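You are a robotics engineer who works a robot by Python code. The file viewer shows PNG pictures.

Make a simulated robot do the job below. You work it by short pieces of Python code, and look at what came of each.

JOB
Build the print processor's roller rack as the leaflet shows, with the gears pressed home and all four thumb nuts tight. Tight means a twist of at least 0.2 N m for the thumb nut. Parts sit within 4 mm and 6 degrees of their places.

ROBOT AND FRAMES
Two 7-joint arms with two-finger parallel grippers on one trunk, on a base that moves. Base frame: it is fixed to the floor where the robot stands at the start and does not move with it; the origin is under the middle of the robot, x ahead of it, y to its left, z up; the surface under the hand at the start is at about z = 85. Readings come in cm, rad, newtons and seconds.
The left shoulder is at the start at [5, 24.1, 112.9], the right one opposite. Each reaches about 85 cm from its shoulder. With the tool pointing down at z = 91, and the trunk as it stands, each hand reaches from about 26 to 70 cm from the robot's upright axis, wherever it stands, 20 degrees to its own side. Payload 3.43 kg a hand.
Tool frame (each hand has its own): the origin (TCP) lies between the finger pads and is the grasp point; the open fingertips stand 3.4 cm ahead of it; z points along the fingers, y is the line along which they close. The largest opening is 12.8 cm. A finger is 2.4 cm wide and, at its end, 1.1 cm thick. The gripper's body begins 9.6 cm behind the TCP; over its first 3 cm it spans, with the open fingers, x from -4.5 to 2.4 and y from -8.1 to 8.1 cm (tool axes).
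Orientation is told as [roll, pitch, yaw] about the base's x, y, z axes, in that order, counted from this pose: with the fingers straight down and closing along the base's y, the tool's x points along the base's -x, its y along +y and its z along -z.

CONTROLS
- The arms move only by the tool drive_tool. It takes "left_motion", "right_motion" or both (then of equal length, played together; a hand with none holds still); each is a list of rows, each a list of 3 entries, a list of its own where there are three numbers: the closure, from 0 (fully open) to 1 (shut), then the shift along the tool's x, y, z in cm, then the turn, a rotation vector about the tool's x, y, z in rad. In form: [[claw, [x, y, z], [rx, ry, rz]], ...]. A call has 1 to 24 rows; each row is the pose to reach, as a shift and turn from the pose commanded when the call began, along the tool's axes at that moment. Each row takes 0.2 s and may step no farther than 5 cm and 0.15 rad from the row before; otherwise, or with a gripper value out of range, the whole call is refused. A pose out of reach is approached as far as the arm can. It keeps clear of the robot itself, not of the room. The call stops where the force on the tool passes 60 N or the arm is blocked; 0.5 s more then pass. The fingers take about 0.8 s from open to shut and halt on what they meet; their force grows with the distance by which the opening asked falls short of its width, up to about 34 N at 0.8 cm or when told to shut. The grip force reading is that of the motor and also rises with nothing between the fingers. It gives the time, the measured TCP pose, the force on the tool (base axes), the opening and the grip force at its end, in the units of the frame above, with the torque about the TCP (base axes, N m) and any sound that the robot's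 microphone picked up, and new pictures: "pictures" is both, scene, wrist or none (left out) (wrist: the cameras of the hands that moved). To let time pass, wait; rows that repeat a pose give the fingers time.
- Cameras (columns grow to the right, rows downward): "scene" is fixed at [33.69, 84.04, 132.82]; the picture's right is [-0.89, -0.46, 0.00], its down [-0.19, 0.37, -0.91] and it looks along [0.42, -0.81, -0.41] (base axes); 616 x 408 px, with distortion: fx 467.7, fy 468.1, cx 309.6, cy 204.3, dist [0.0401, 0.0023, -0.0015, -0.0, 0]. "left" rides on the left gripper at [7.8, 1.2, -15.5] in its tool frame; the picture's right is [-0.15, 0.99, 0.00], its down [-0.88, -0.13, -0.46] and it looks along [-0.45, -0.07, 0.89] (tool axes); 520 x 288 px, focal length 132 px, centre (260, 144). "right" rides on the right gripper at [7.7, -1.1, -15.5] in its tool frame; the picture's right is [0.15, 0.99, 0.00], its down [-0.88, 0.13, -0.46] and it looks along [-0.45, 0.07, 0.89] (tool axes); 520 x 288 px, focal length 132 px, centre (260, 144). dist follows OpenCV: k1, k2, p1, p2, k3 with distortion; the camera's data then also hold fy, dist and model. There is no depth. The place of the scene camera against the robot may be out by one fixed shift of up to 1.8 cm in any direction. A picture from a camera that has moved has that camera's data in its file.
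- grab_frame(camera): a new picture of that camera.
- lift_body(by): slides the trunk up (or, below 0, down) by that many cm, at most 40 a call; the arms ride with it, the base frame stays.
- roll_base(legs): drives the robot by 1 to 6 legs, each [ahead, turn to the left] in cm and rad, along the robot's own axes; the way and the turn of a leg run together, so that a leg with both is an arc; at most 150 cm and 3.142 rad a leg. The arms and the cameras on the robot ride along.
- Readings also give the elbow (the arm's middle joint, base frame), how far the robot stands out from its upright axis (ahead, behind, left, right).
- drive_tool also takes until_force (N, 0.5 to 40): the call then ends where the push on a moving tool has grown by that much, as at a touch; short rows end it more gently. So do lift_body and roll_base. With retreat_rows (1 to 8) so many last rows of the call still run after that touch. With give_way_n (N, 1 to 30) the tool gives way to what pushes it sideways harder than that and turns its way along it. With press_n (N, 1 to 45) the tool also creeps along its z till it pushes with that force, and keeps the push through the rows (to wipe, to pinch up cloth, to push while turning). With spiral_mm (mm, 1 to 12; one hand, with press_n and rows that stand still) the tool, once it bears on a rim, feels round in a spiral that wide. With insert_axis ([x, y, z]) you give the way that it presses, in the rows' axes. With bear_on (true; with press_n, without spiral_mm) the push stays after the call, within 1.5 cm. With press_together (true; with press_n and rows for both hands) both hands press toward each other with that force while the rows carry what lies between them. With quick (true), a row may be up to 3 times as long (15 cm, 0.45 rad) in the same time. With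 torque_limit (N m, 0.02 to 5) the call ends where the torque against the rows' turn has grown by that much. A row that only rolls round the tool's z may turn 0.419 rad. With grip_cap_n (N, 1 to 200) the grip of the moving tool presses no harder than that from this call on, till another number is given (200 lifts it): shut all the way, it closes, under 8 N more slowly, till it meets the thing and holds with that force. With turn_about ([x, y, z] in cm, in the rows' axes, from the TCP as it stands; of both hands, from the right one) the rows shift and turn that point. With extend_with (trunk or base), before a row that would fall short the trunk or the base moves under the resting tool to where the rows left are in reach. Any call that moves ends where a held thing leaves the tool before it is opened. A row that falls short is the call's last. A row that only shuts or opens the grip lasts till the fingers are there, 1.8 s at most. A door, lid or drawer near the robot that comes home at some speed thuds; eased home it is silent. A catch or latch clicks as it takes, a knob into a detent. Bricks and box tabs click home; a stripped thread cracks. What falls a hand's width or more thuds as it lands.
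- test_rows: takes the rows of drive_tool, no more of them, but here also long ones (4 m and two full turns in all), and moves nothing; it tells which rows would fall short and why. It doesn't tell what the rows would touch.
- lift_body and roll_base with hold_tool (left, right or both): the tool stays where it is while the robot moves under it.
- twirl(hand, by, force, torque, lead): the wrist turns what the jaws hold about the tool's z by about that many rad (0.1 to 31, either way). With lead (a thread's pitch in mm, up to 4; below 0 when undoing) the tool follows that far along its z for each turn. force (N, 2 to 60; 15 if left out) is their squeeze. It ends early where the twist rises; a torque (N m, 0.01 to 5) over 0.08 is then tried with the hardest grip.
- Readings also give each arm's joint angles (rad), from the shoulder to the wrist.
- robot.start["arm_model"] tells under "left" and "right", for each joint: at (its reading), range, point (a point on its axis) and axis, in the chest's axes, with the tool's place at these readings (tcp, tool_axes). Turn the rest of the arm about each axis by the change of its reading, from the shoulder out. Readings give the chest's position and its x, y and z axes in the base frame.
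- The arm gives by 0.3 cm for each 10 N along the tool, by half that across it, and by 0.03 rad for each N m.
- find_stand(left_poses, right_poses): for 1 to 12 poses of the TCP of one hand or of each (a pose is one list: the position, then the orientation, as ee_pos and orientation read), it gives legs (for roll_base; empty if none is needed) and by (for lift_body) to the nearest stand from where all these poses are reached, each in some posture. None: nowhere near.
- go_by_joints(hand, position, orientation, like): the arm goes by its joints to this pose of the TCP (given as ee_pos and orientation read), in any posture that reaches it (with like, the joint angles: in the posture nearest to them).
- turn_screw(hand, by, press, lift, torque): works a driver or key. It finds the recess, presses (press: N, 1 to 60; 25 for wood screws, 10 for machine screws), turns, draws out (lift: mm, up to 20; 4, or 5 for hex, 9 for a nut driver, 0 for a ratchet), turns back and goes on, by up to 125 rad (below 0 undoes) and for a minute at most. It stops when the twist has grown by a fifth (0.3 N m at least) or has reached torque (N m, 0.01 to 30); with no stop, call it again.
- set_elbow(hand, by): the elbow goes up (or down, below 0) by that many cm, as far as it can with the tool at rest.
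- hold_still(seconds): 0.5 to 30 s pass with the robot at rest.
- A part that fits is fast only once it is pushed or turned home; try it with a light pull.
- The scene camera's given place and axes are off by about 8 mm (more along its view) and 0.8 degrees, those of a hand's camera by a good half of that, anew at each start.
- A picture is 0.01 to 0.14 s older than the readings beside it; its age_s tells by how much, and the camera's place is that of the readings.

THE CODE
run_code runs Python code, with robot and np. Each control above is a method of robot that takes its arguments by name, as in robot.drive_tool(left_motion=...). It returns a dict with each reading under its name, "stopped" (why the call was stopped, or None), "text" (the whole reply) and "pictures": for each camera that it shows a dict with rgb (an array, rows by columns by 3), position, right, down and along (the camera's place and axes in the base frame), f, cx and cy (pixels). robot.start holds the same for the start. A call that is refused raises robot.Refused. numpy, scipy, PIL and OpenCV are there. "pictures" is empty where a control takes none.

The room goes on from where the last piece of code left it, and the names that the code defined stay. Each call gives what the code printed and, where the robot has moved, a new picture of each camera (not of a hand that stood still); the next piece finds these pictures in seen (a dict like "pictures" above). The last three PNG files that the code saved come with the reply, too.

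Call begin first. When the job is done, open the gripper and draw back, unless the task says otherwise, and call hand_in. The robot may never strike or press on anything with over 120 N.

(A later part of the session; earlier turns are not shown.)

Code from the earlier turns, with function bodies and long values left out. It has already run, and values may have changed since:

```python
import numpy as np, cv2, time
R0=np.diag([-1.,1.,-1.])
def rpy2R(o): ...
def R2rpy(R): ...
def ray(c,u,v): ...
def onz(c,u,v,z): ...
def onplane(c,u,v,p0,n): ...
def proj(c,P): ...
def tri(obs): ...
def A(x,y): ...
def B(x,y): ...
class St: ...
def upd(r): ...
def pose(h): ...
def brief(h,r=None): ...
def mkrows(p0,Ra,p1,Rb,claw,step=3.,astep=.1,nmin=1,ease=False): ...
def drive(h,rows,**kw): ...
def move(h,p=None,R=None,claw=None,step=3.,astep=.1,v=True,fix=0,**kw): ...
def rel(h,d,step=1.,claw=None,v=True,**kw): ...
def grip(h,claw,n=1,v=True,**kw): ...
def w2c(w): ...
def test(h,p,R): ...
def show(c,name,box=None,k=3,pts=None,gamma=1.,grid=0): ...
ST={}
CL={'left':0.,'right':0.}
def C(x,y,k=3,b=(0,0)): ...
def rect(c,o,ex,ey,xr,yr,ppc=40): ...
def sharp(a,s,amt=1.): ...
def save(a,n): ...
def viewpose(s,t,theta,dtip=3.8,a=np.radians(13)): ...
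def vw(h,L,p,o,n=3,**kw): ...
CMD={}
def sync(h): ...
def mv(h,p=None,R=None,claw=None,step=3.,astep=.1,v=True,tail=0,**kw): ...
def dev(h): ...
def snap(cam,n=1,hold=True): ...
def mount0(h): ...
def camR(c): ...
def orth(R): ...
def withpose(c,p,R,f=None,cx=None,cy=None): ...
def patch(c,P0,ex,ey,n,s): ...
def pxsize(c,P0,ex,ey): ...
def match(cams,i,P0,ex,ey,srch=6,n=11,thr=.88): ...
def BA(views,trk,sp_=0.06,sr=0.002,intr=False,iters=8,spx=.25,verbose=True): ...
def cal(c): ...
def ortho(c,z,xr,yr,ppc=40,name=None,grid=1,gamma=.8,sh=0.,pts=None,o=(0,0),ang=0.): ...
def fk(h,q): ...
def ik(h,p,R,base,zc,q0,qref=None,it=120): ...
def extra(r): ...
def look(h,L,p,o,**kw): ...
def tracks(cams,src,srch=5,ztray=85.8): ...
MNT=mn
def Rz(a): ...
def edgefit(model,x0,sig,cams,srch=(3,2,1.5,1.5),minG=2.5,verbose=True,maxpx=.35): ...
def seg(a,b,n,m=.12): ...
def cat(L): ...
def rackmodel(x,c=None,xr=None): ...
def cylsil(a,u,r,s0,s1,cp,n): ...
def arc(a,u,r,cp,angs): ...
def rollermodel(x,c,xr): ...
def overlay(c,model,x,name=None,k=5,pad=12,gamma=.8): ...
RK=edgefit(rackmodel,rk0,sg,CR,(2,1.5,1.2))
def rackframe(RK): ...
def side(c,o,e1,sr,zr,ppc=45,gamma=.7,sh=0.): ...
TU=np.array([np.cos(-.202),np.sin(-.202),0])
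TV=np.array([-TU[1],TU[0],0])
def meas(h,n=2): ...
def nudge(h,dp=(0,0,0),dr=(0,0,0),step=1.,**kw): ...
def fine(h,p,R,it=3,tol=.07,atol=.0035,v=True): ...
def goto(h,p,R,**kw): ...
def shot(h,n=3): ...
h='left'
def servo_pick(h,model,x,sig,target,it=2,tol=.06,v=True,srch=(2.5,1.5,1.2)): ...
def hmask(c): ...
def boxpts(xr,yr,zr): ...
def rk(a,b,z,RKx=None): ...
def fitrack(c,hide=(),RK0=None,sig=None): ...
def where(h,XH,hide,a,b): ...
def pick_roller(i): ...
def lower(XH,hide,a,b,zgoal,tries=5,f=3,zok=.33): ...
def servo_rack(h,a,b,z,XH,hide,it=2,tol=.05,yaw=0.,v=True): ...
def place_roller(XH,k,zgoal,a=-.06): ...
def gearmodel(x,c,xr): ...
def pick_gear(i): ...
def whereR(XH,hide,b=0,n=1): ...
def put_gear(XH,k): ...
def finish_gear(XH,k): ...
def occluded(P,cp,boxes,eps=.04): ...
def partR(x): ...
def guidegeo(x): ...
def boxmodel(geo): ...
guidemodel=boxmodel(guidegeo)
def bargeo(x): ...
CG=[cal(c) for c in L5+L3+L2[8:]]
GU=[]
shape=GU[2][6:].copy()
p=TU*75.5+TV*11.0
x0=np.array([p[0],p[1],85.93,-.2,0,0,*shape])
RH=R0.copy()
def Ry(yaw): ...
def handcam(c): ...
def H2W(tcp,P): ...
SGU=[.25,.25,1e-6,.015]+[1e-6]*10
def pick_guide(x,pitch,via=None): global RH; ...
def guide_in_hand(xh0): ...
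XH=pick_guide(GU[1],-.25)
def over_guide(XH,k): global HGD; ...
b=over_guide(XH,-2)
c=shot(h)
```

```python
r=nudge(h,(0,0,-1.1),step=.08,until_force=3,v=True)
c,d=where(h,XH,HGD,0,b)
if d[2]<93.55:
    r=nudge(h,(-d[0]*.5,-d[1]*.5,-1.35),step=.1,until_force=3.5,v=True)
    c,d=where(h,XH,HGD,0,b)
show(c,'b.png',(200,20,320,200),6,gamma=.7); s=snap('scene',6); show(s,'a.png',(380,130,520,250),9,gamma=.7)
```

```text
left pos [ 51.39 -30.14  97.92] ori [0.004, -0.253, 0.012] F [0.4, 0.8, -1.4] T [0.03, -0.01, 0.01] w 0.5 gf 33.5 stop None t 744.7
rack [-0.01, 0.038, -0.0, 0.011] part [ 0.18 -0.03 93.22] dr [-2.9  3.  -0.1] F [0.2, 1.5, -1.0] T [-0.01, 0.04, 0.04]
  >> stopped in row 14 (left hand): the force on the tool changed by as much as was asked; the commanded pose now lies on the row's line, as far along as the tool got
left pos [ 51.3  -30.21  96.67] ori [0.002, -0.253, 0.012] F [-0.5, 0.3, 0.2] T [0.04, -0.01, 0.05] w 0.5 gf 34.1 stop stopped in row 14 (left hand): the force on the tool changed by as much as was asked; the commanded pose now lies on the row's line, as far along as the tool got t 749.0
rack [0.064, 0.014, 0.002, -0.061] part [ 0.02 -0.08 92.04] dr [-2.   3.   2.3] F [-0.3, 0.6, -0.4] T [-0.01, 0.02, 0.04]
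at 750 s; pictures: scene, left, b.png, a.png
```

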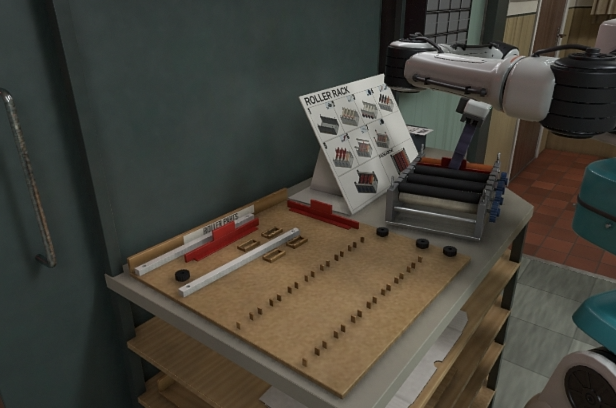

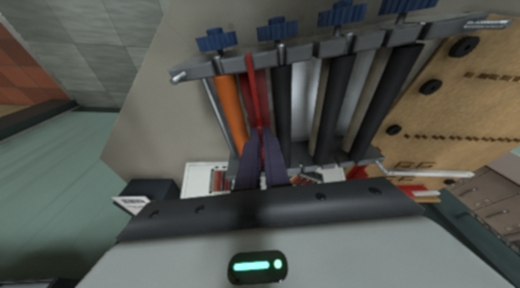

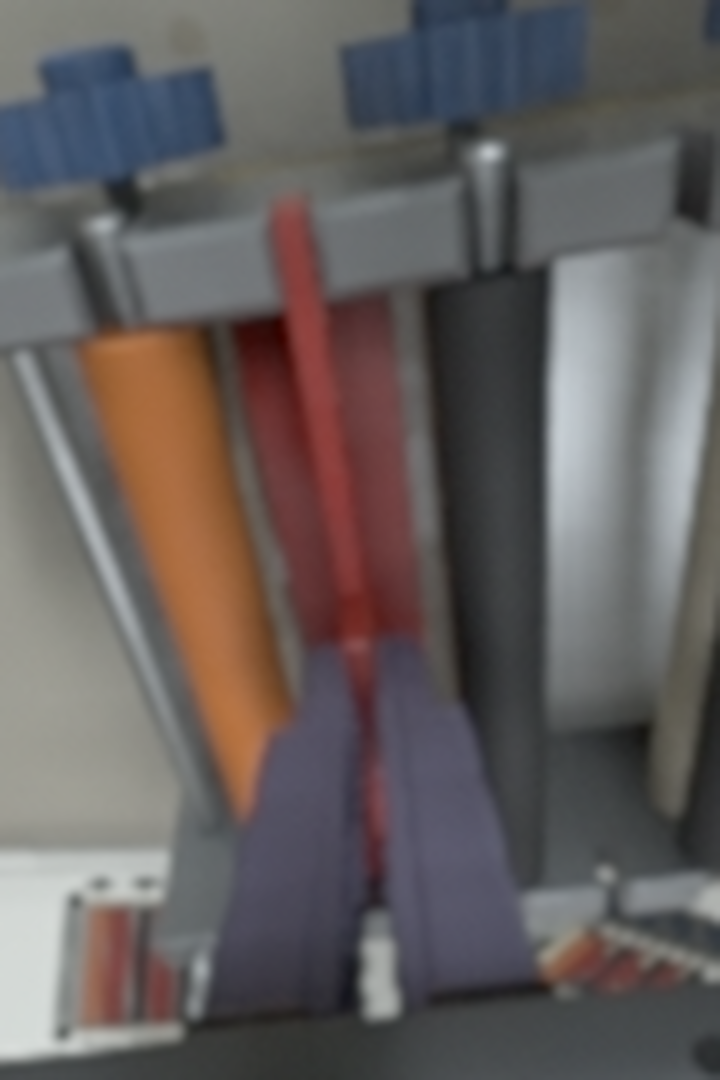

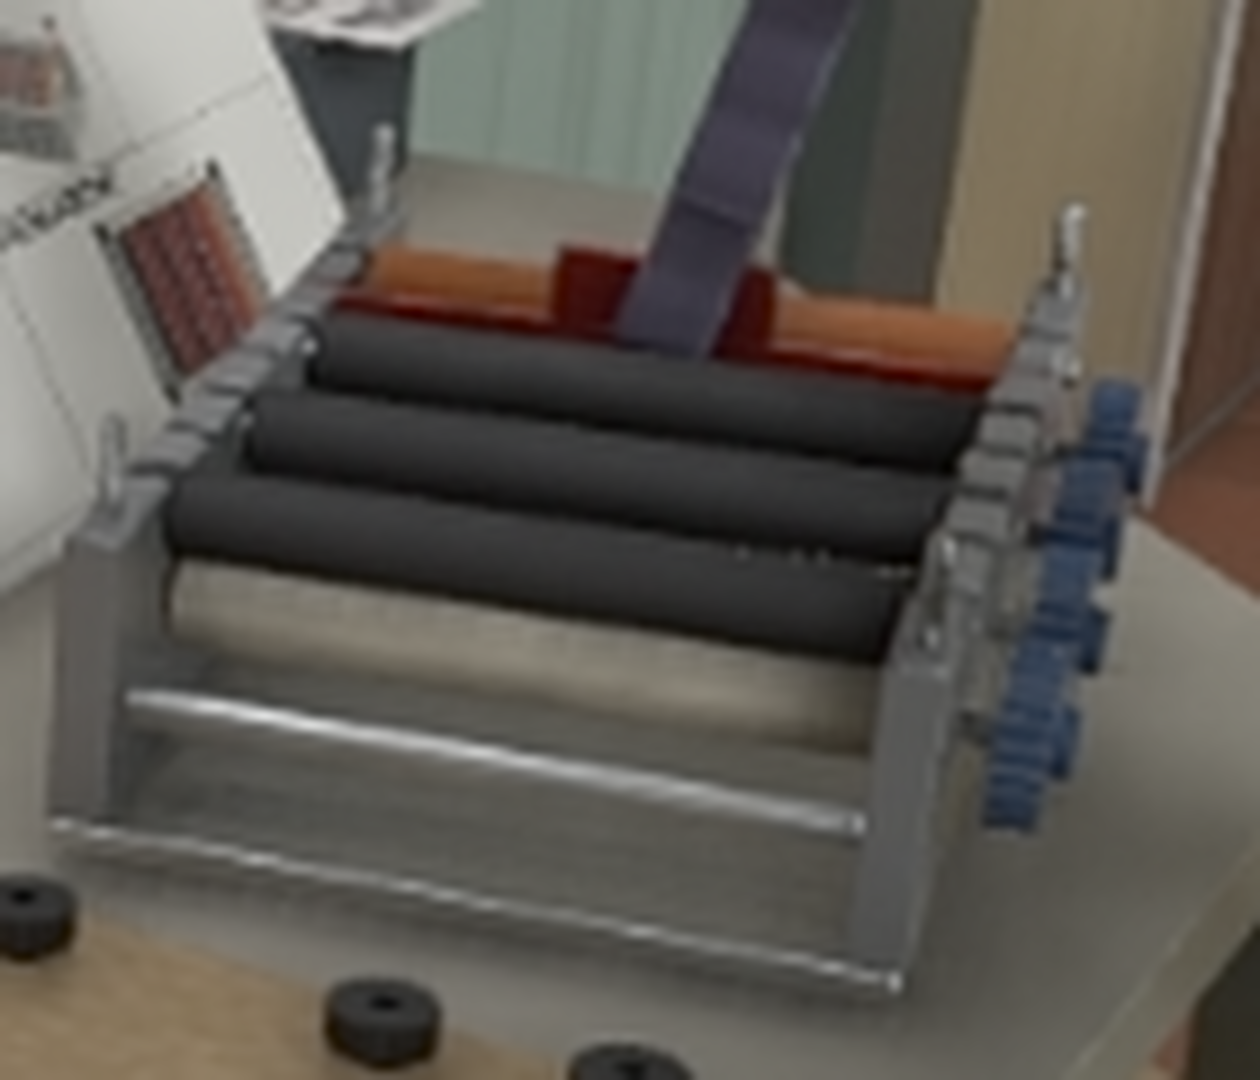

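```python
def release_guide():
    grip(h,w2c(1.5),n=3,v=False); nudge(h,(0,0,6),step=1.,v=True)
def down_guide(XH,b):
    r=nudge(h,(0,0,-1.1),step=.08,until_force=3,v=True)
    c,d=where(h,XH,HGD,0,b)
    if d[2]>93.5: raise RuntimeError('on the rim')
    for i in range(3):
        r=nudge(h,(-d[0]*.5,-d[1]*.5,91.85-d[2]),step=.1,until_force=3.5)
        c,d=where(h,XH,HGD,0,b)
        if d[2]<92.17: return
    raise RuntimeError('not down')
release_guide()
goto(h,[58,-8,103.6],Ry(-.1)); goto(h,[66,-2,101],Ry(-.2))
XH=pick_guide(GU[0],-.25)
```

```text
left pos [ 51.35 -30.09 102.8 ] ori [0.004, -0.253, 0.012] F [-0.2, 0.5, 0.0] T [-0.01, 0.01, -0.01] w 1.48 gf 0.1 stop None t 752.8
servo 0 fit-x [-0.048, -0.009, 0.0, -0.007] dp [-0.11  0.   -0.2 ] dr [  0.6  -2.2 -12.2]
servo 1 fit-x [-0.151, 0.002, 0.0, -0.011] dp [-0.06  0.05 -0.02] dr [-0.6 -2.9 -5.6]
servo 2 fit-x [-0.098, -0.01, 0.0, -0.009] dp [ 0.05 -0.11  0.29] dr [ 7.8 -0.6  3.6]
left pos [75.06 -3.98 90.59] ori [-0.008, -0.251, -0.208] F [0.1, 0.4, -0.6] T [0.04, 0.0, 0.03] w 2.61 gf 0.1 stop None t 765.9
left pos [75.06 -3.98 90.58] ori [-0.008, -0.253, -0.208] F [-0.4, -0.4, 0.4] T [0.02, -0.02, 0.03] w 0.53 gf 33.9 stop None t 766.8
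left pos [74.96 -3.99 93.54] ori [-0.008, -0.251, -0.208] F [0.1, -0.2, -0.2] T [0.05, 0.04, 0.01] w 0.53 gf 33.7 stop None t 768.1
n 27 med 0.1 x [0.934, 0.025, -4.72, 0.002, -0.004, -0.023, 10.093, 0.321, 1.446, 2.928, 3.591, 8.586, 1.552, 0.3]
at 769 s; pictures: scene, left, a.png, b.png
```

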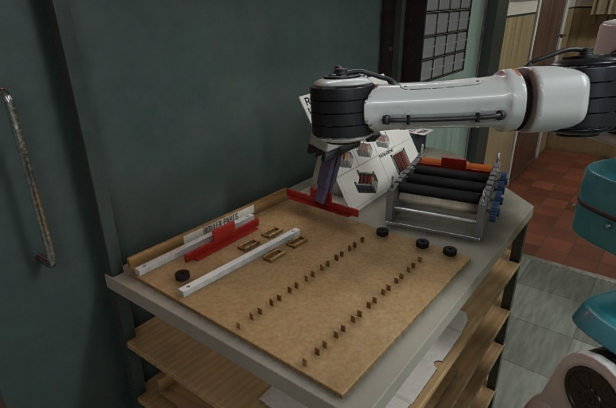

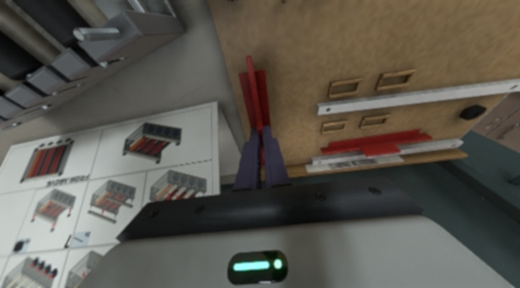

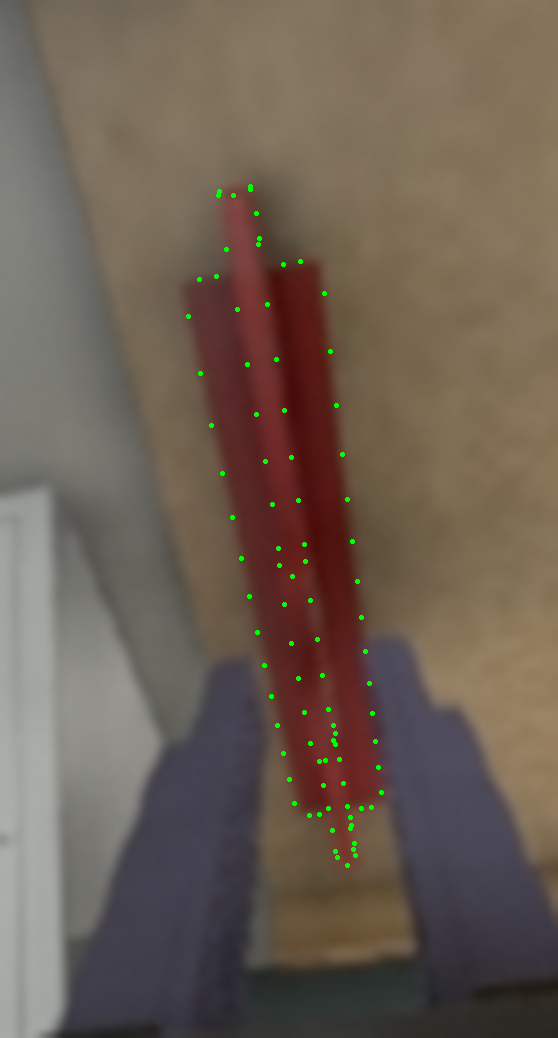

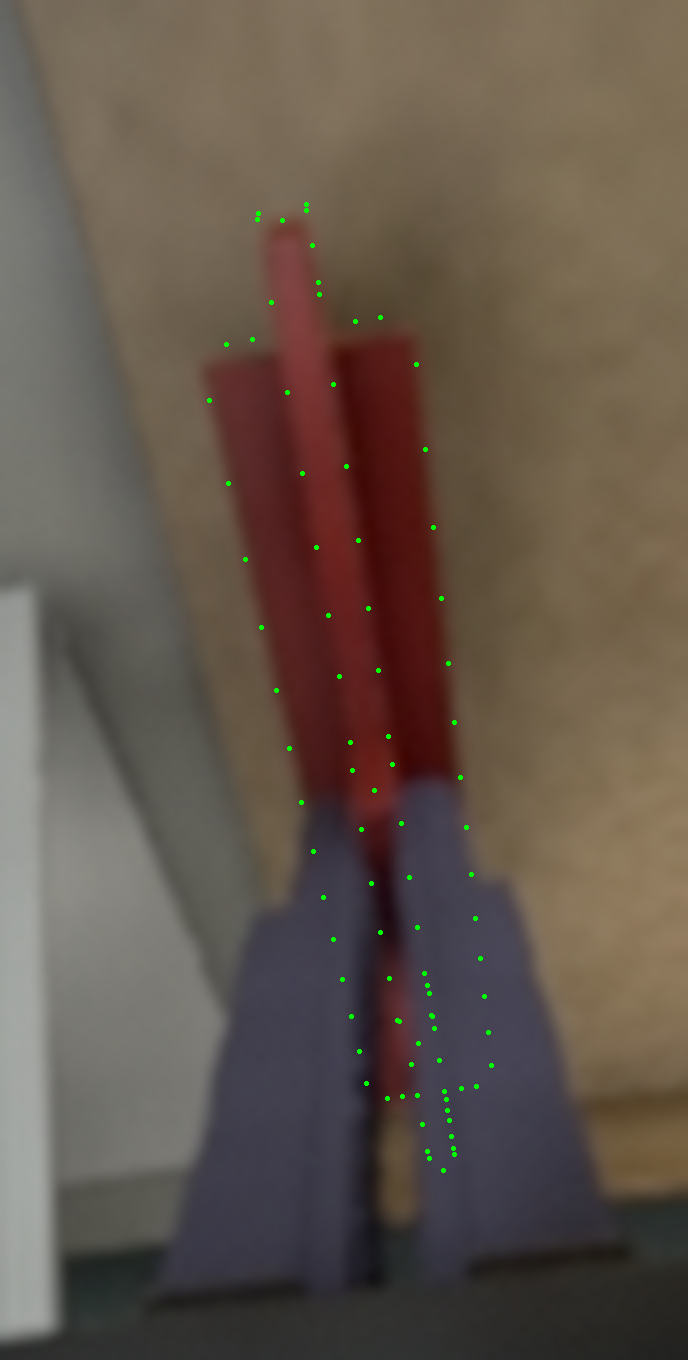

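```python
upd(robot.hold_still(seconds=.5)); brief(h); print(CMD[h][0],CL)
x0=XH.copy(); x0[0]=1.22; x0[5]=0
XH=guide_in_hand(x0)
```

```text
left pos [74.97 -4.02 93.52] ori [-0.008, -0.251, -0.208] F [-0.8, -0.7, 0.8] T [-0.03, -0.04, -0.03] w 0.53 gf 33.9 stop None t 769.6
[75.19 -4.27 93.45] {'left': 1.0, 'right': 0.0}
n 35 med 0.11 x [1.16, 0.032, -4.75, 0.003, -0.0, -0.015, 10.093, 0.321, 1.446, 2.928, 3.591, 8.586, 1.552, 0.3]
at 771 s; pictures: scene, b.png
```

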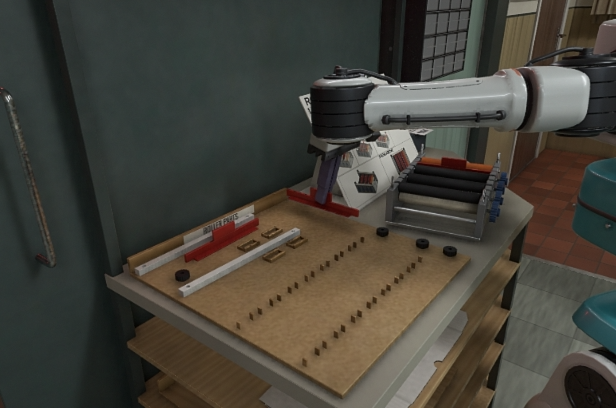

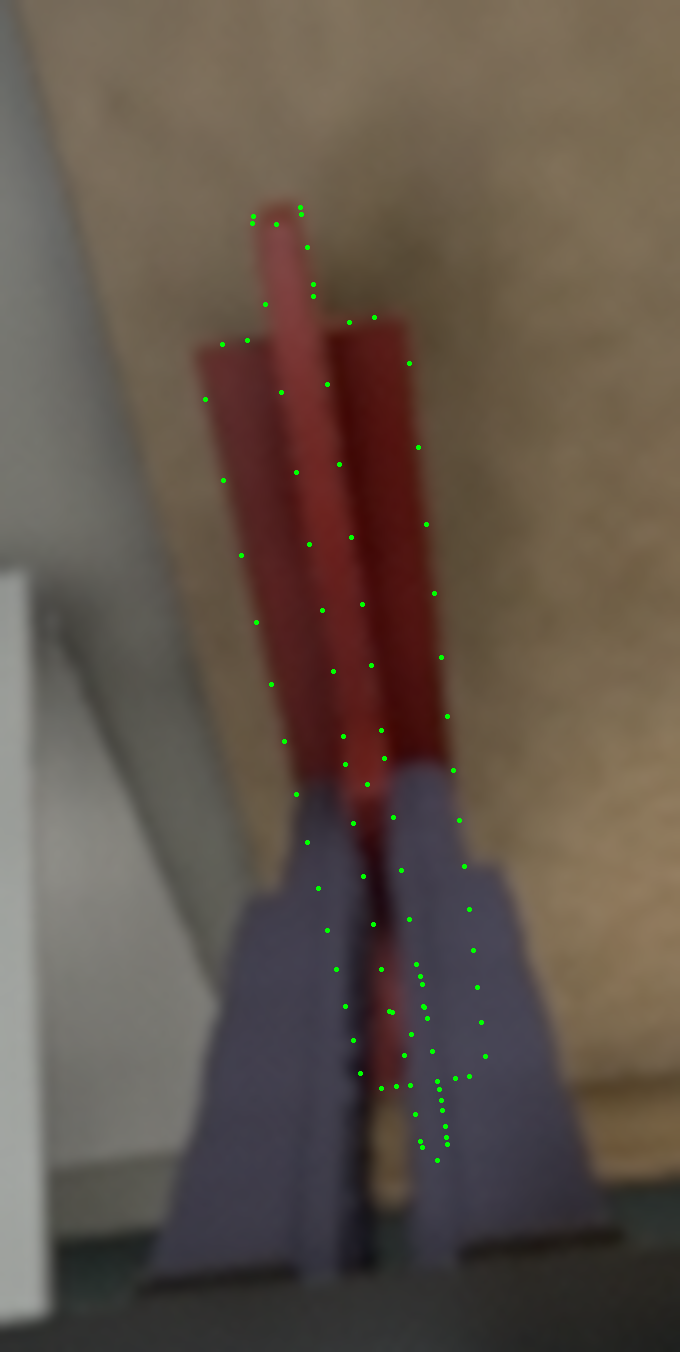

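```python
b=over_guide(XH,0)
down_guide(XH,b)
release_guide()
c=shot(h); show(c,'b.png',(100,0,420,200),5,gamma=.7)
```

```text
servo 0 rack [0.104, 0.022, 0.001, -0.043] dp [-0.07 -0.09 -0.36] dr [ 1.   1.  -6.8]
servo 1 rack [-0.051, -0.012, -0.001, 0.013] dp [ 0.01 -0.03 -0.09] dr [1.9 1.  1.4]
  >> stopped in row 12 (left hand): the force on the tool changed by as much as was asked; the commanded pose now lies on the row's line, as far along as the tool got
left pos [ 50.8  -23.55  98.37] ori [-0.001, -0.251, 0.01] F [0.6, 0.8, -1.2] T [0.02, -0.02, 0.09] w 0.53 gf 34.5 stop stopped in row 12 (left hand): the force on the tool changed by as much as was asked; the commanded pose now lies on the row's line, as far along as the tool got t 783.2
rack [0.01, 0.014, -0.001, -0.039] part [-0.1   0.   93.68] dr [ 1.   1.  -3.1] F [0.2, 0.9, -0.4] T [0.05, 0.03, 0.1]
Traceback (most recent call last):
  File "code59", line 3, in <module>
    down_guide(XH,b)
    ~~~~~~~~~~^^^^^^
  File "code57", line 7, in down_guide
    if d[2]>93.5: raise RuntimeError('on the rim')
                  ^^^^^^^^^^^^^^^^^^^^^^^^^^^^^^^^
RuntimeError: on the rim
at 784 s; pictures: scene, left, a.png
```

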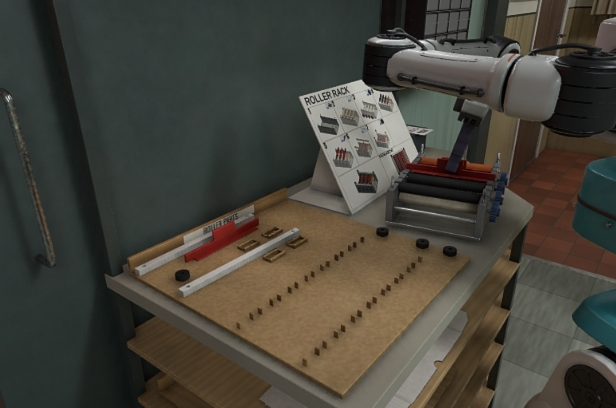

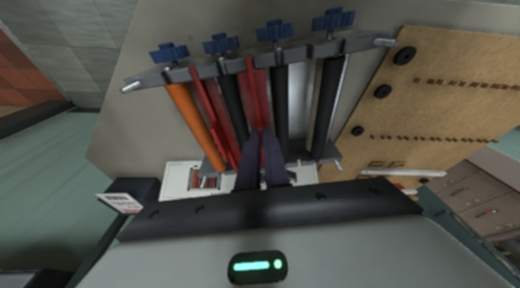

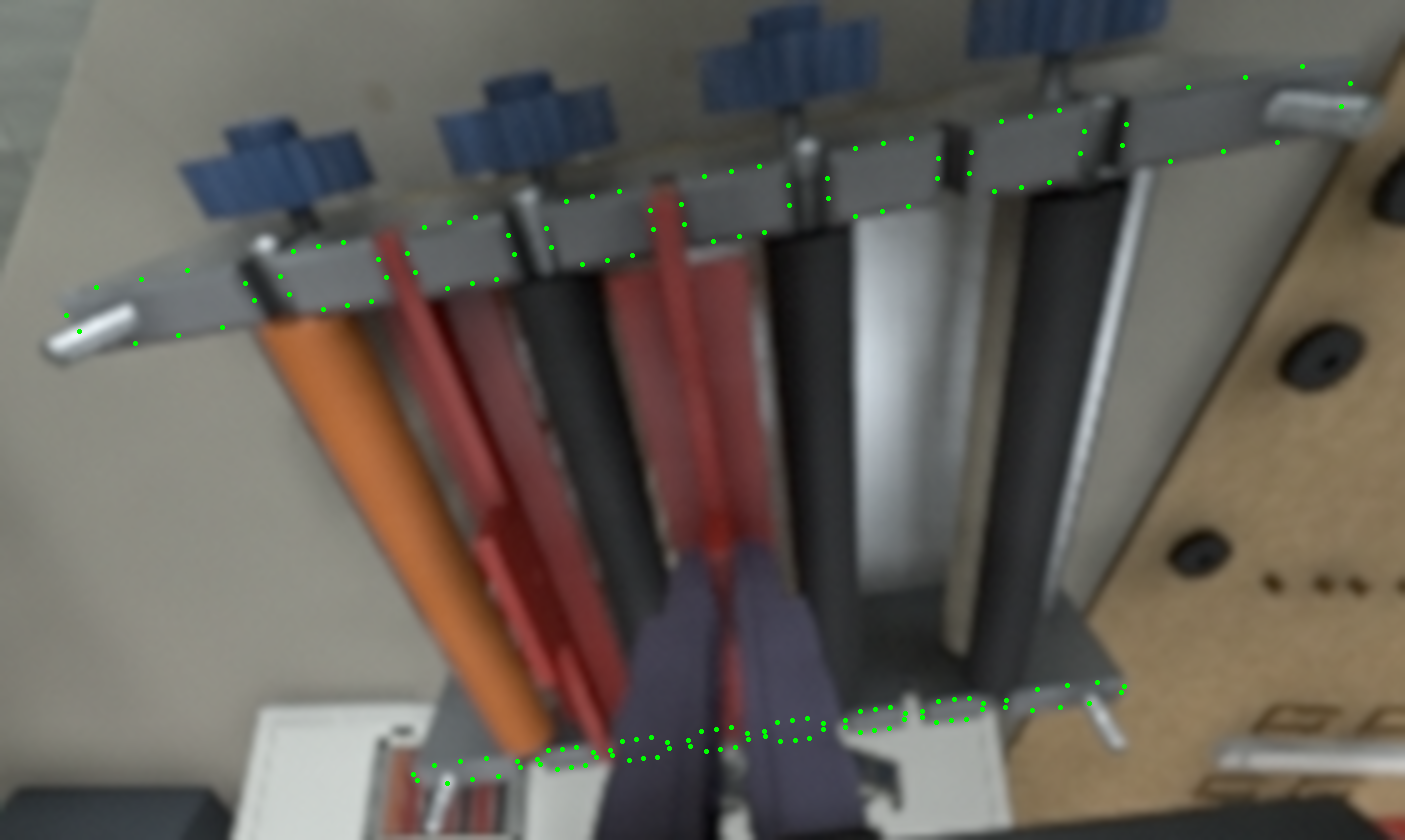

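```python
XH2=guide_in_hand(XH)
meas(h,4); print(ST['Fm'],ST['Tm'])
nudge(h,(.08,.04,.1),(0,0,.004))
meas(h,4); print(ST['Fm'],ST['Tm'])
r=nudge(h,(0,0,-.7),step=.07,until_force=3.5,v=True)
meas(h,4); print(ST['Fm'],ST['Tm'])
c,d=where(h,XH,HGD,0,b)
s=snap('scene',6); show(s,'a.png',(380,130,520,250),9,gamma=.7)
```

```text
n 28 med 0.21 x [0.926, 0.042, -4.75, 0.004, -0.001, -0.01, 10.093, 0.321, 1.446, 2.928, 3.591, 8.586, 1.552, 0.3]
[ 0.3   1.02 -0.8 ] [ 0.05 -0.01  0.06]
[ 0.3   0.   -0.43] [-0.01  0.01 -0.01]
left pos [ 50.82 -23.48  97.82] ori [-0.004, -0.251, 0.014] F [0.1, 0.1, -1.3] T [0.0, -0.01, -0.01] w 0.53 gf 33.8 stop None t 792.6
[ 0.23  0.   -0.47] [-0.02  0.01  0.  ]
rack [0.016, 0.009, -0.004, -0.08] part [-0.08  0.07 93.16] dr [ 3.9  1.  -6.5] F [0.4, 0.4, -0.9] T [-0.03, 0.04, 0.03]
at 796 s; pictures: scene, left, b.png, a.png
```

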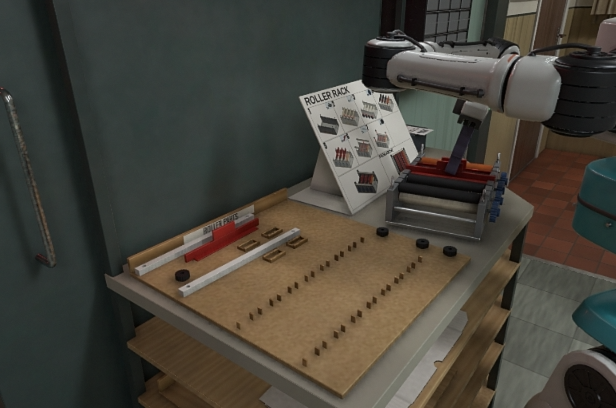

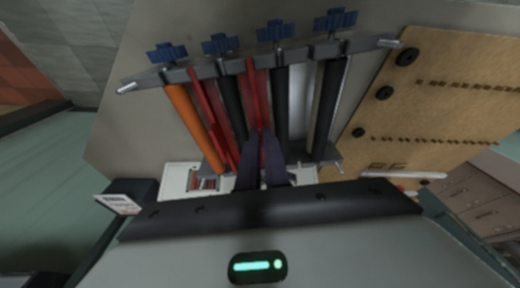

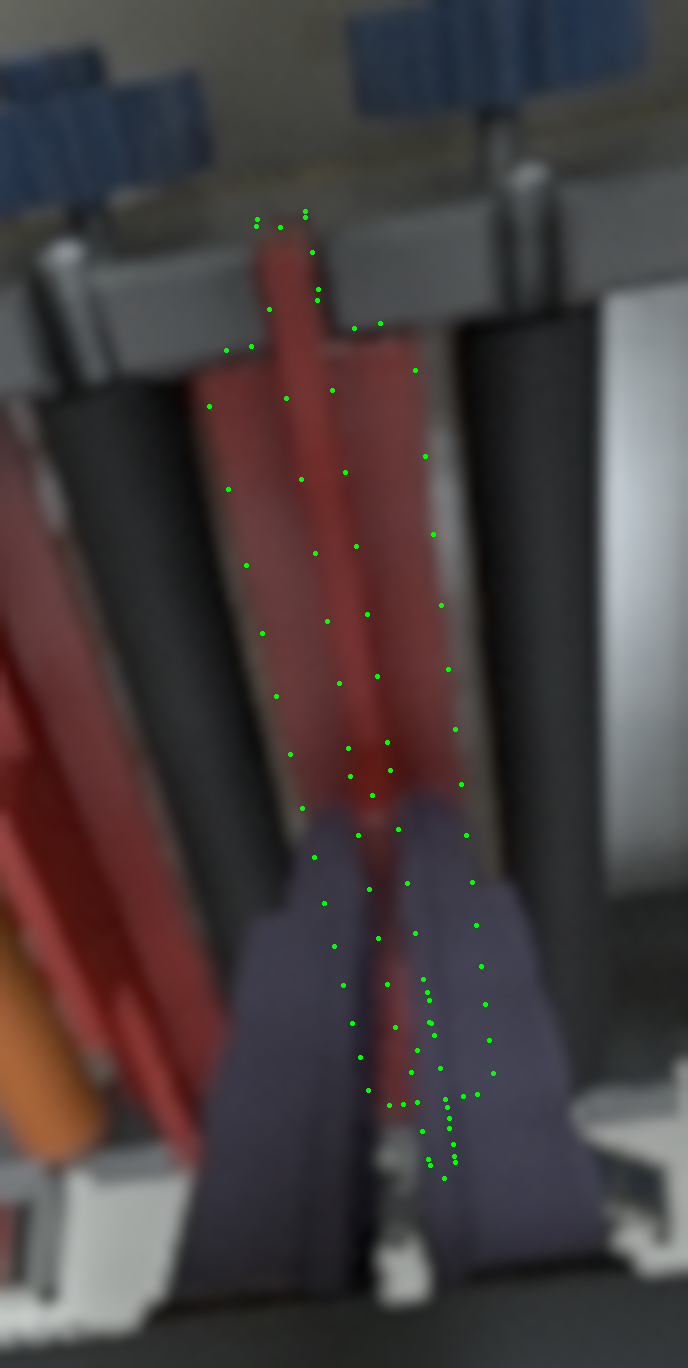

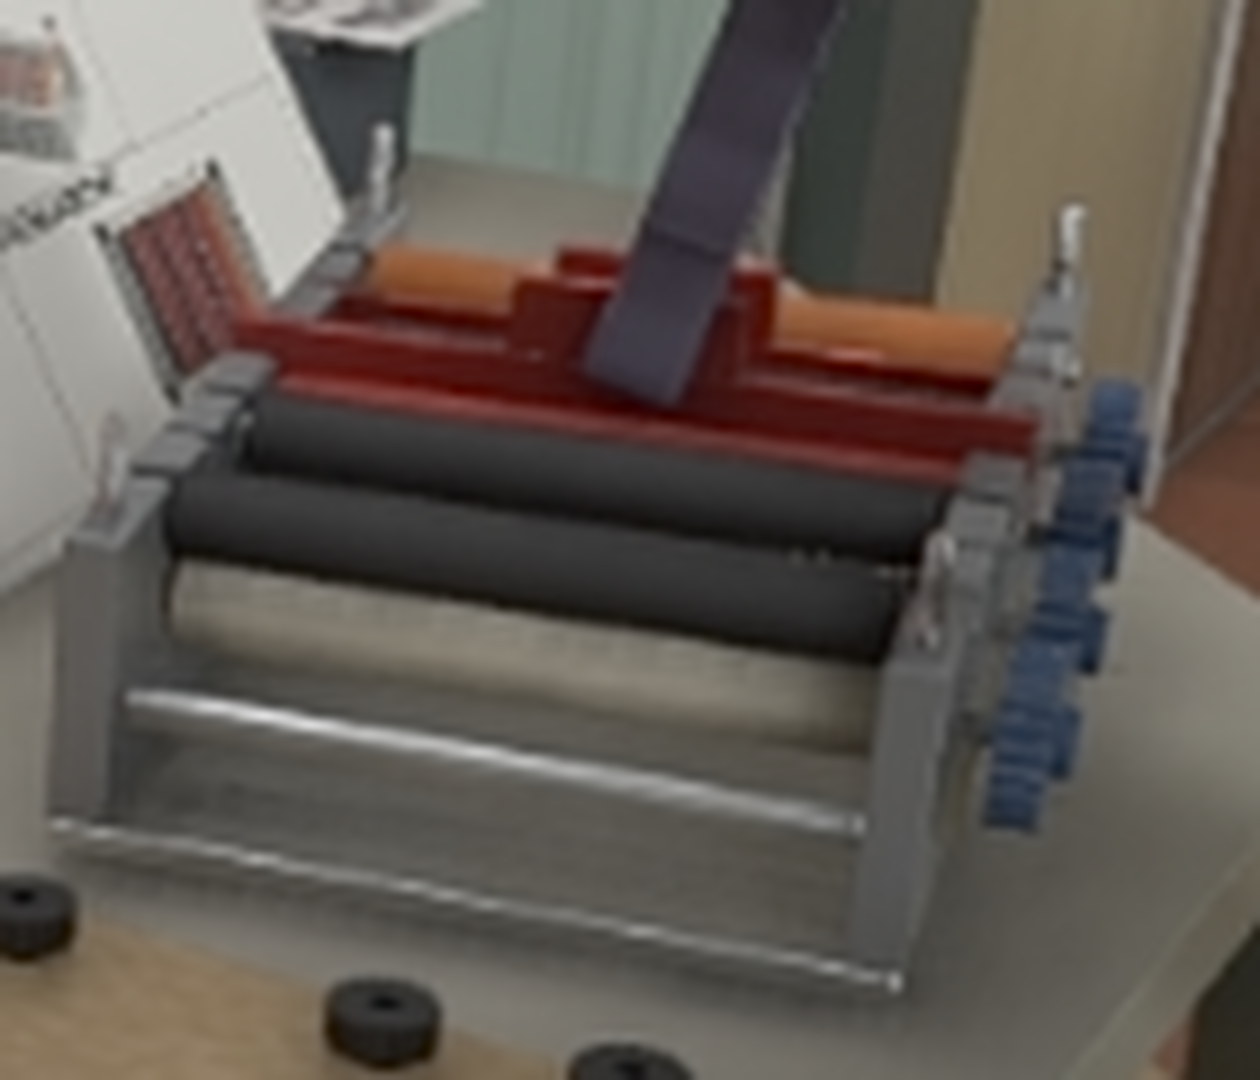

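```python
for i in range(3):
    r=nudge(h,(-d[0]*.5,-d[1]*.3,91.85-d[2]),step=.1,until_force=3.5)
    c,d=where(h,XH,HGD,0,b)
    if d[2]<92.17: break
assert d[2]<92.17
release_guide()
goto(h,[60,-5,103.6],Ry(-.2))
RH=R0.copy(); xC=GU[2].copy(); xC[3]-=np.pi
goto(h,[72,10,101],Ry(-1.0)); goto(h,[82,16.5,99],Ry(xC[3]),claw=w2c(2.6))
goto(h,[xC[0],xC[1],98.75],Ry(xC[3]),step=.5,until_force=4); brief(h); print(ST['left_joint angles'])
s=snap('scene',4); show(s,'a.png',(130,0,400,280),5,gamma=.7)
```

```text
rack [0.063, -0.037, -0.003, -0.026] part [-0.   -0.   91.97] dr [ 3.8  3.  -6.6] F [-0.3, -0.5, 2.7] T [0.05, -0.05, 0.02]
left pos [ 50.95 -23.57 102.61] ori [-0.004, -0.251, 0.016] F [0.4, 0.3, -0.5] T [0.0, -0.01, 0.02] w 1.53 gf 0.1 stop None t 802.6
left pos [89.04 15.13 98.79] ori [-0.005, 0.001, -1.747] F [-0.4, 0.4, 1.2] T [-0.03, 0.01, 0.03] w 2.61 gf 0.0 stop None t 811.3
[1.543, 1.168, -1.393, 0.707, 1.447, -1.667, -1.44]
at 811 s; pictures: scene, left, a.png
```

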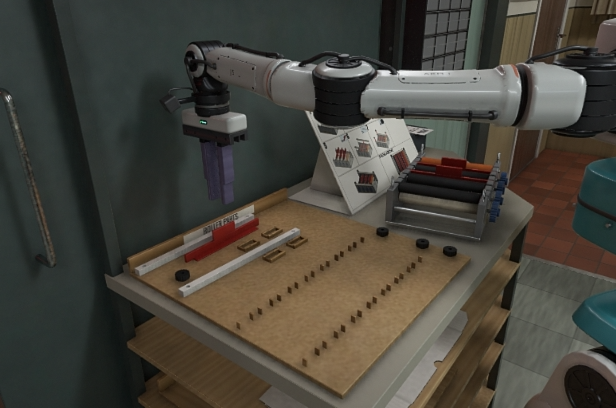

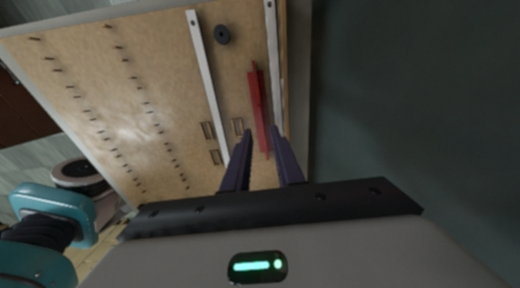

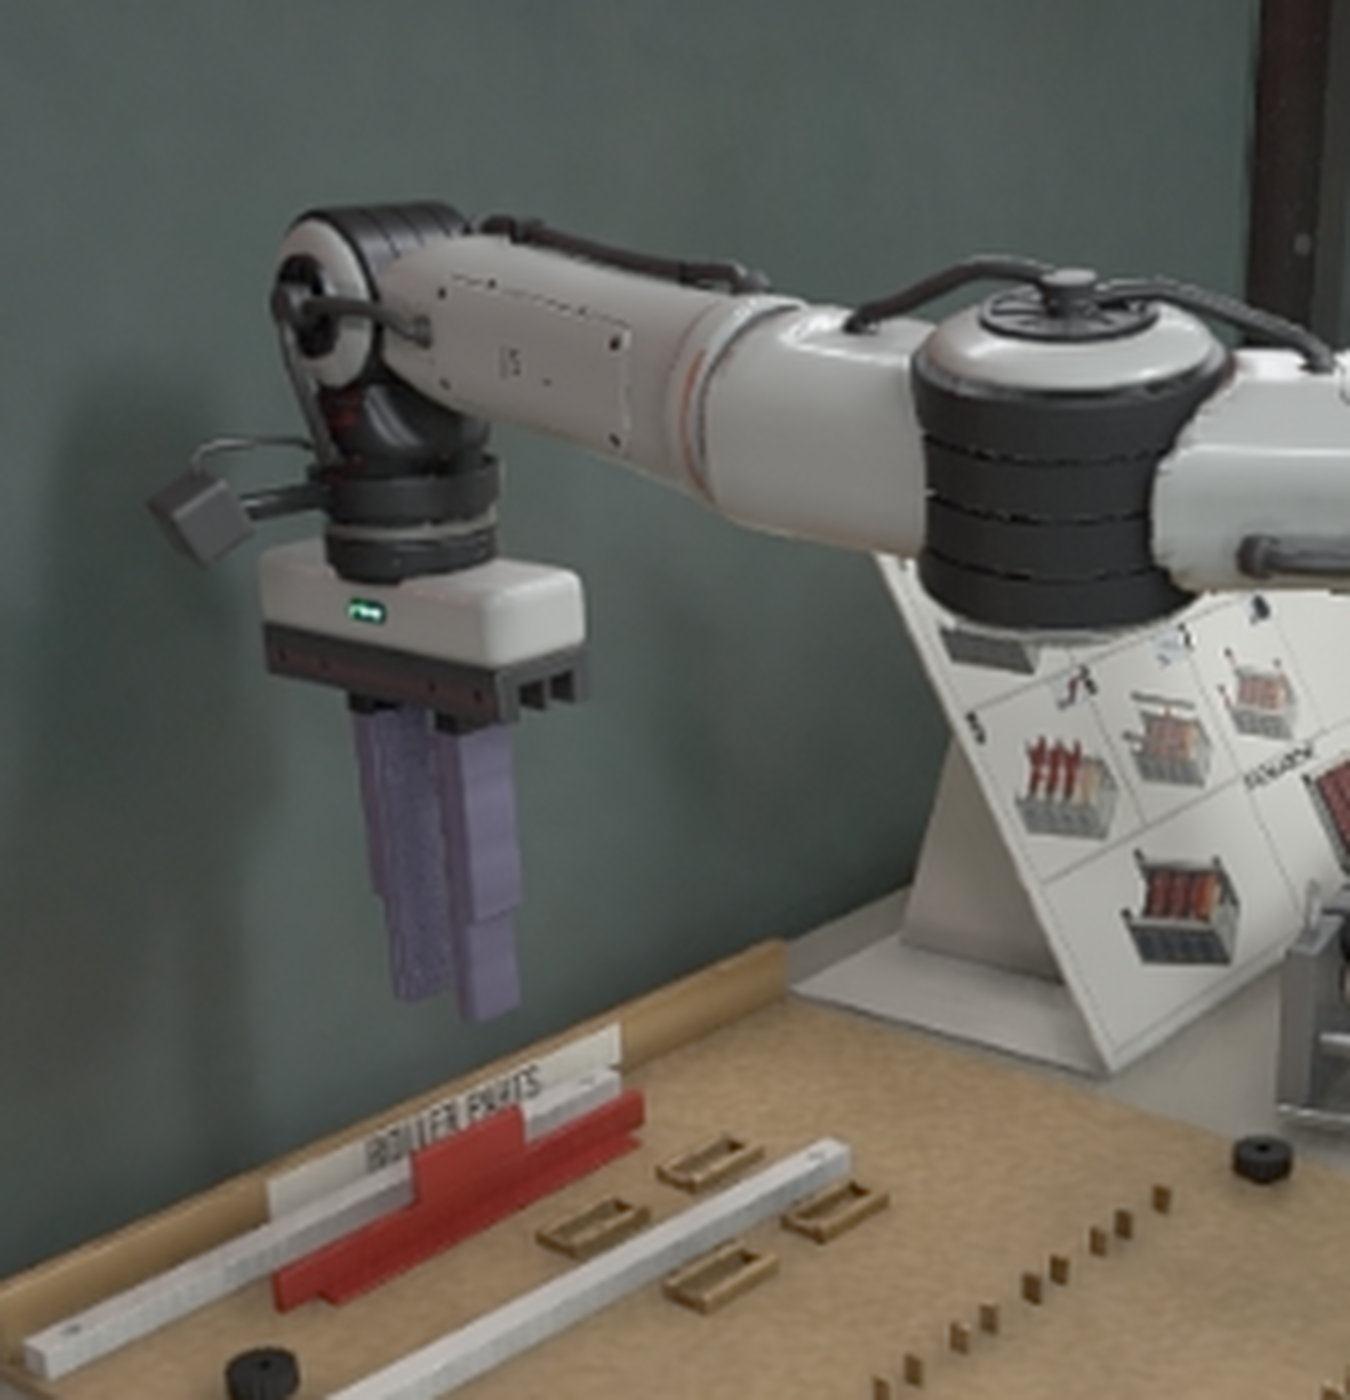

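```python
def guide_in_hand(xh0):
    c=shot(h); hc=handcam(c)
    XH=edgefit(guidemodel,xh0,[.35,.05,.08,.015,.01,.02]+[1e-6]*8,[hc],(4,2.5,1.5,1.2)); overlay(hc,guidemodel,XH,'b.png',8,pad=25)
    return XH
XH=pick_guide(xC,0.)
```

```text
servo 0 fit-x [-0.063, 0.078, 0.0, -0.004] dp [ 0.07  0.02 -0.04] dr [-1.5 -2.8 -2.9]
left pos [89.03 15.15 90.83] ori [-0.003, 0.001, -1.749] F [0.2, 0.7, -0.5] T [-0.01, 0.0, 0.0] w 2.61 gf 0.1 stop None t 816.7
left pos [89.   15.13 90.76] ori [-0.003, 0.001, -1.749] F [-1.1, 0.2, 0.6] T [0.03, -0.03, 0.02] w 0.52 gf 33.8 stop None t 817.5
left pos [89.06 15.07 93.76] ori [-0.003, 0.001, -1.749] F [0.1, -0.3, -0.3] T [0.0, 0.0, -0.05] w 0.52 gf 34.0 stop None t 818.9
n 38 med 0.18 x [-0.055, 0.025, -4.849, 0.003, 0.002, -0.014, 10.093, 0.321, 1.446, 2.928, 3.591, 8.586, 1.552, 0.3]
at 820 s; pictures: scene, left, a.png, b.png
```

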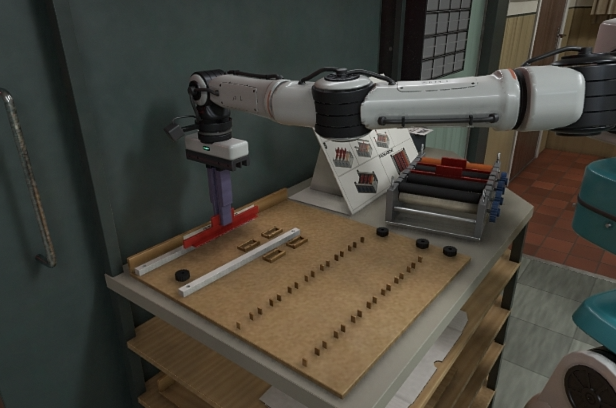

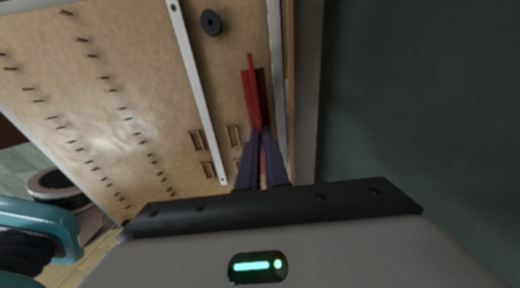

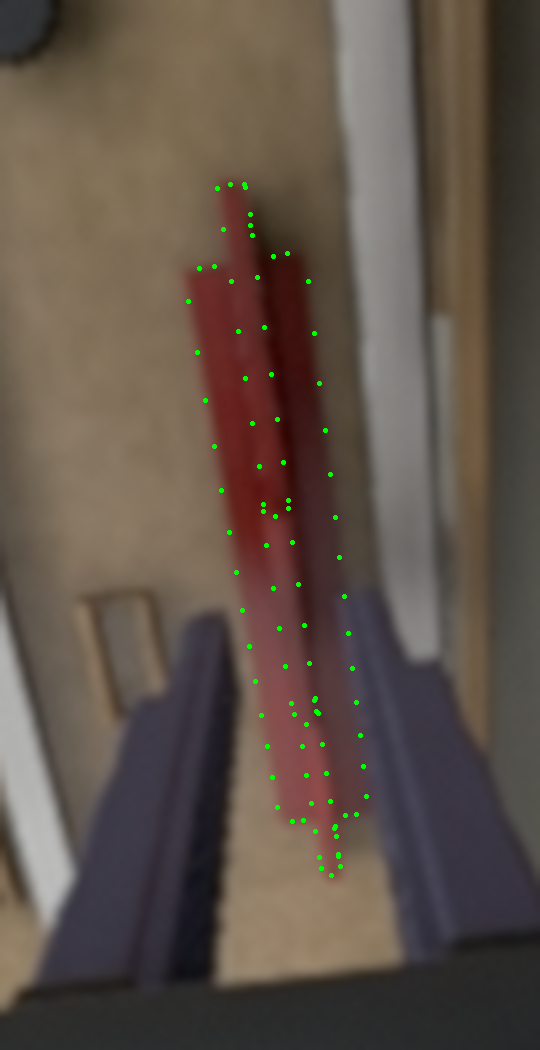

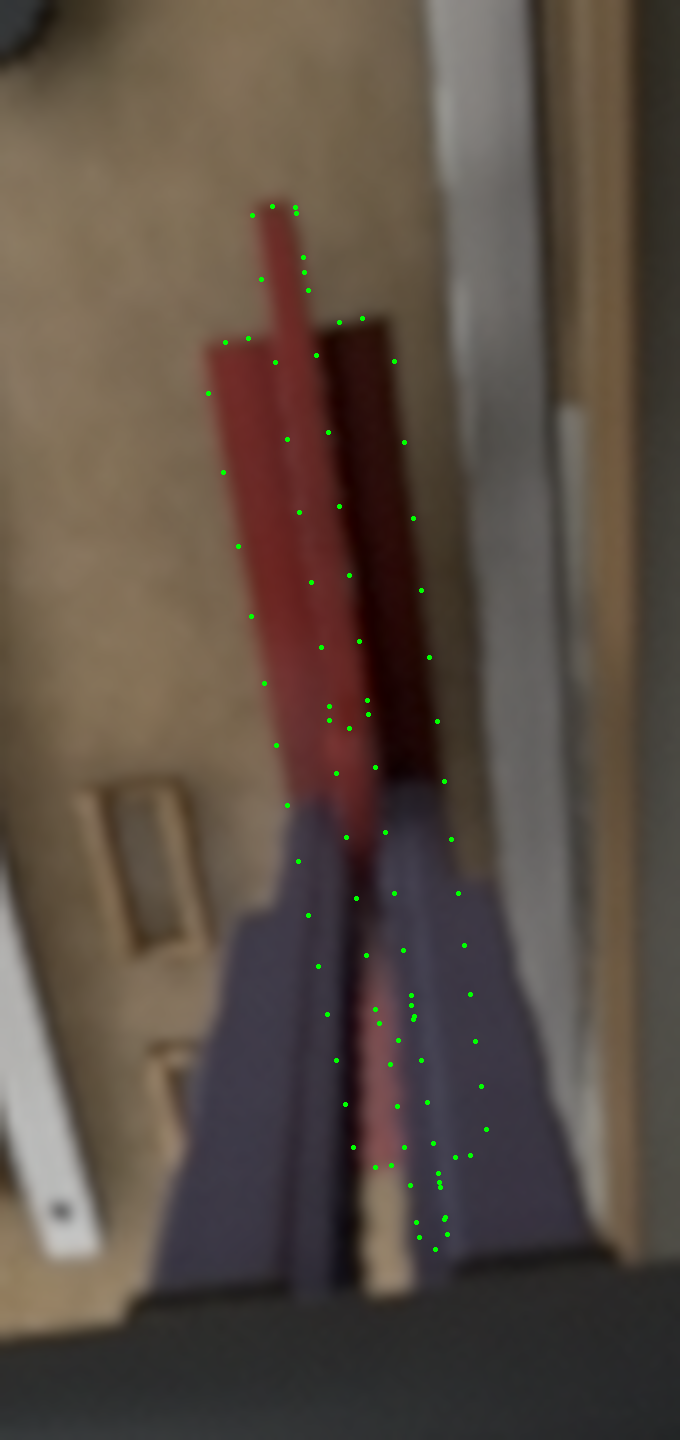

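```python
XH[3]=.001
goto(h,[88,15.3,99],CMD[h][1],step=1.5); goto(h,[72,16,102],CMD[h][1]); goto(h,[68,12,103.6],Ry(-.2))
b=over_guide(XH,2)
down_guide(XH,b)
release_guide()
c=shot(h); show(c,'b.png',(60,0,380,200),5,gamma=.7)
```

```text
servo 0 rack [0.073, 0.009, -0.001, 0.063] dp [-0.01  0.23 -0.21] dr [-2.  -3.   1.1]
servo 1 rack [-0.027, 0.025, 0.002, 0.095] dp [ 0.02  0.07 -0.13] dr [-2.  -3.   3.7]
servo 2 rack [0.036, 0.018, -0.002, 0.094] dp [0.06 0.01 0.09] dr [-1.  -3.  -8.5]
servo 3 rack [0.024, 0.011, -0.002, 0.041] dp [-0.01 -0.1   0.  ] dr [-1.9 -5.   1.3]
servo 4 rack [-0.067, 0.034, -0.0, 0.093] dp [-0.01 -0.09 -0.08] dr [-1.9 -5.   2.4]
left pos [ 52.06 -16.91  98.3 ] ori [-0.008, 0.001, 0.015] F [-0.3, -0.4, -0.4] T [-0.1, 0.0, 0.1] w 0.52 gf 34.0 stop None t 841.1
rack [-0.035, -0.055, -0.005, 0.072] part [ 0.04  0.08 93.38] dr [ 9.   0.1 -2.9] F [0.2, -2.5, 0.4] T [-0.09, -0.01, 0.07]
  >> stopped in row 16 (left hand): the force on the tool changed by as much as was asked; the commanded pose now lies on the row's line, as far along as the tool got
rack [-0.02, 0.094, 0.001, -0.041] part [ 0.   -0.04 92.02] dr [1.  1.  3.5] F [0.9, -0.5, 1.6] T [0.01, 0.12, 0.0]
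left pos [ 52.12 -16.99 102.75] ori [-0.003, -0.001, 0.01] F [0.4, -0.4, -0.2] T [-0.01, 0.03, -0.01] w 1.51 gf 0.1 stop None t 849.8
at 851 s; pictures: scene, left, a.png, b.png
```

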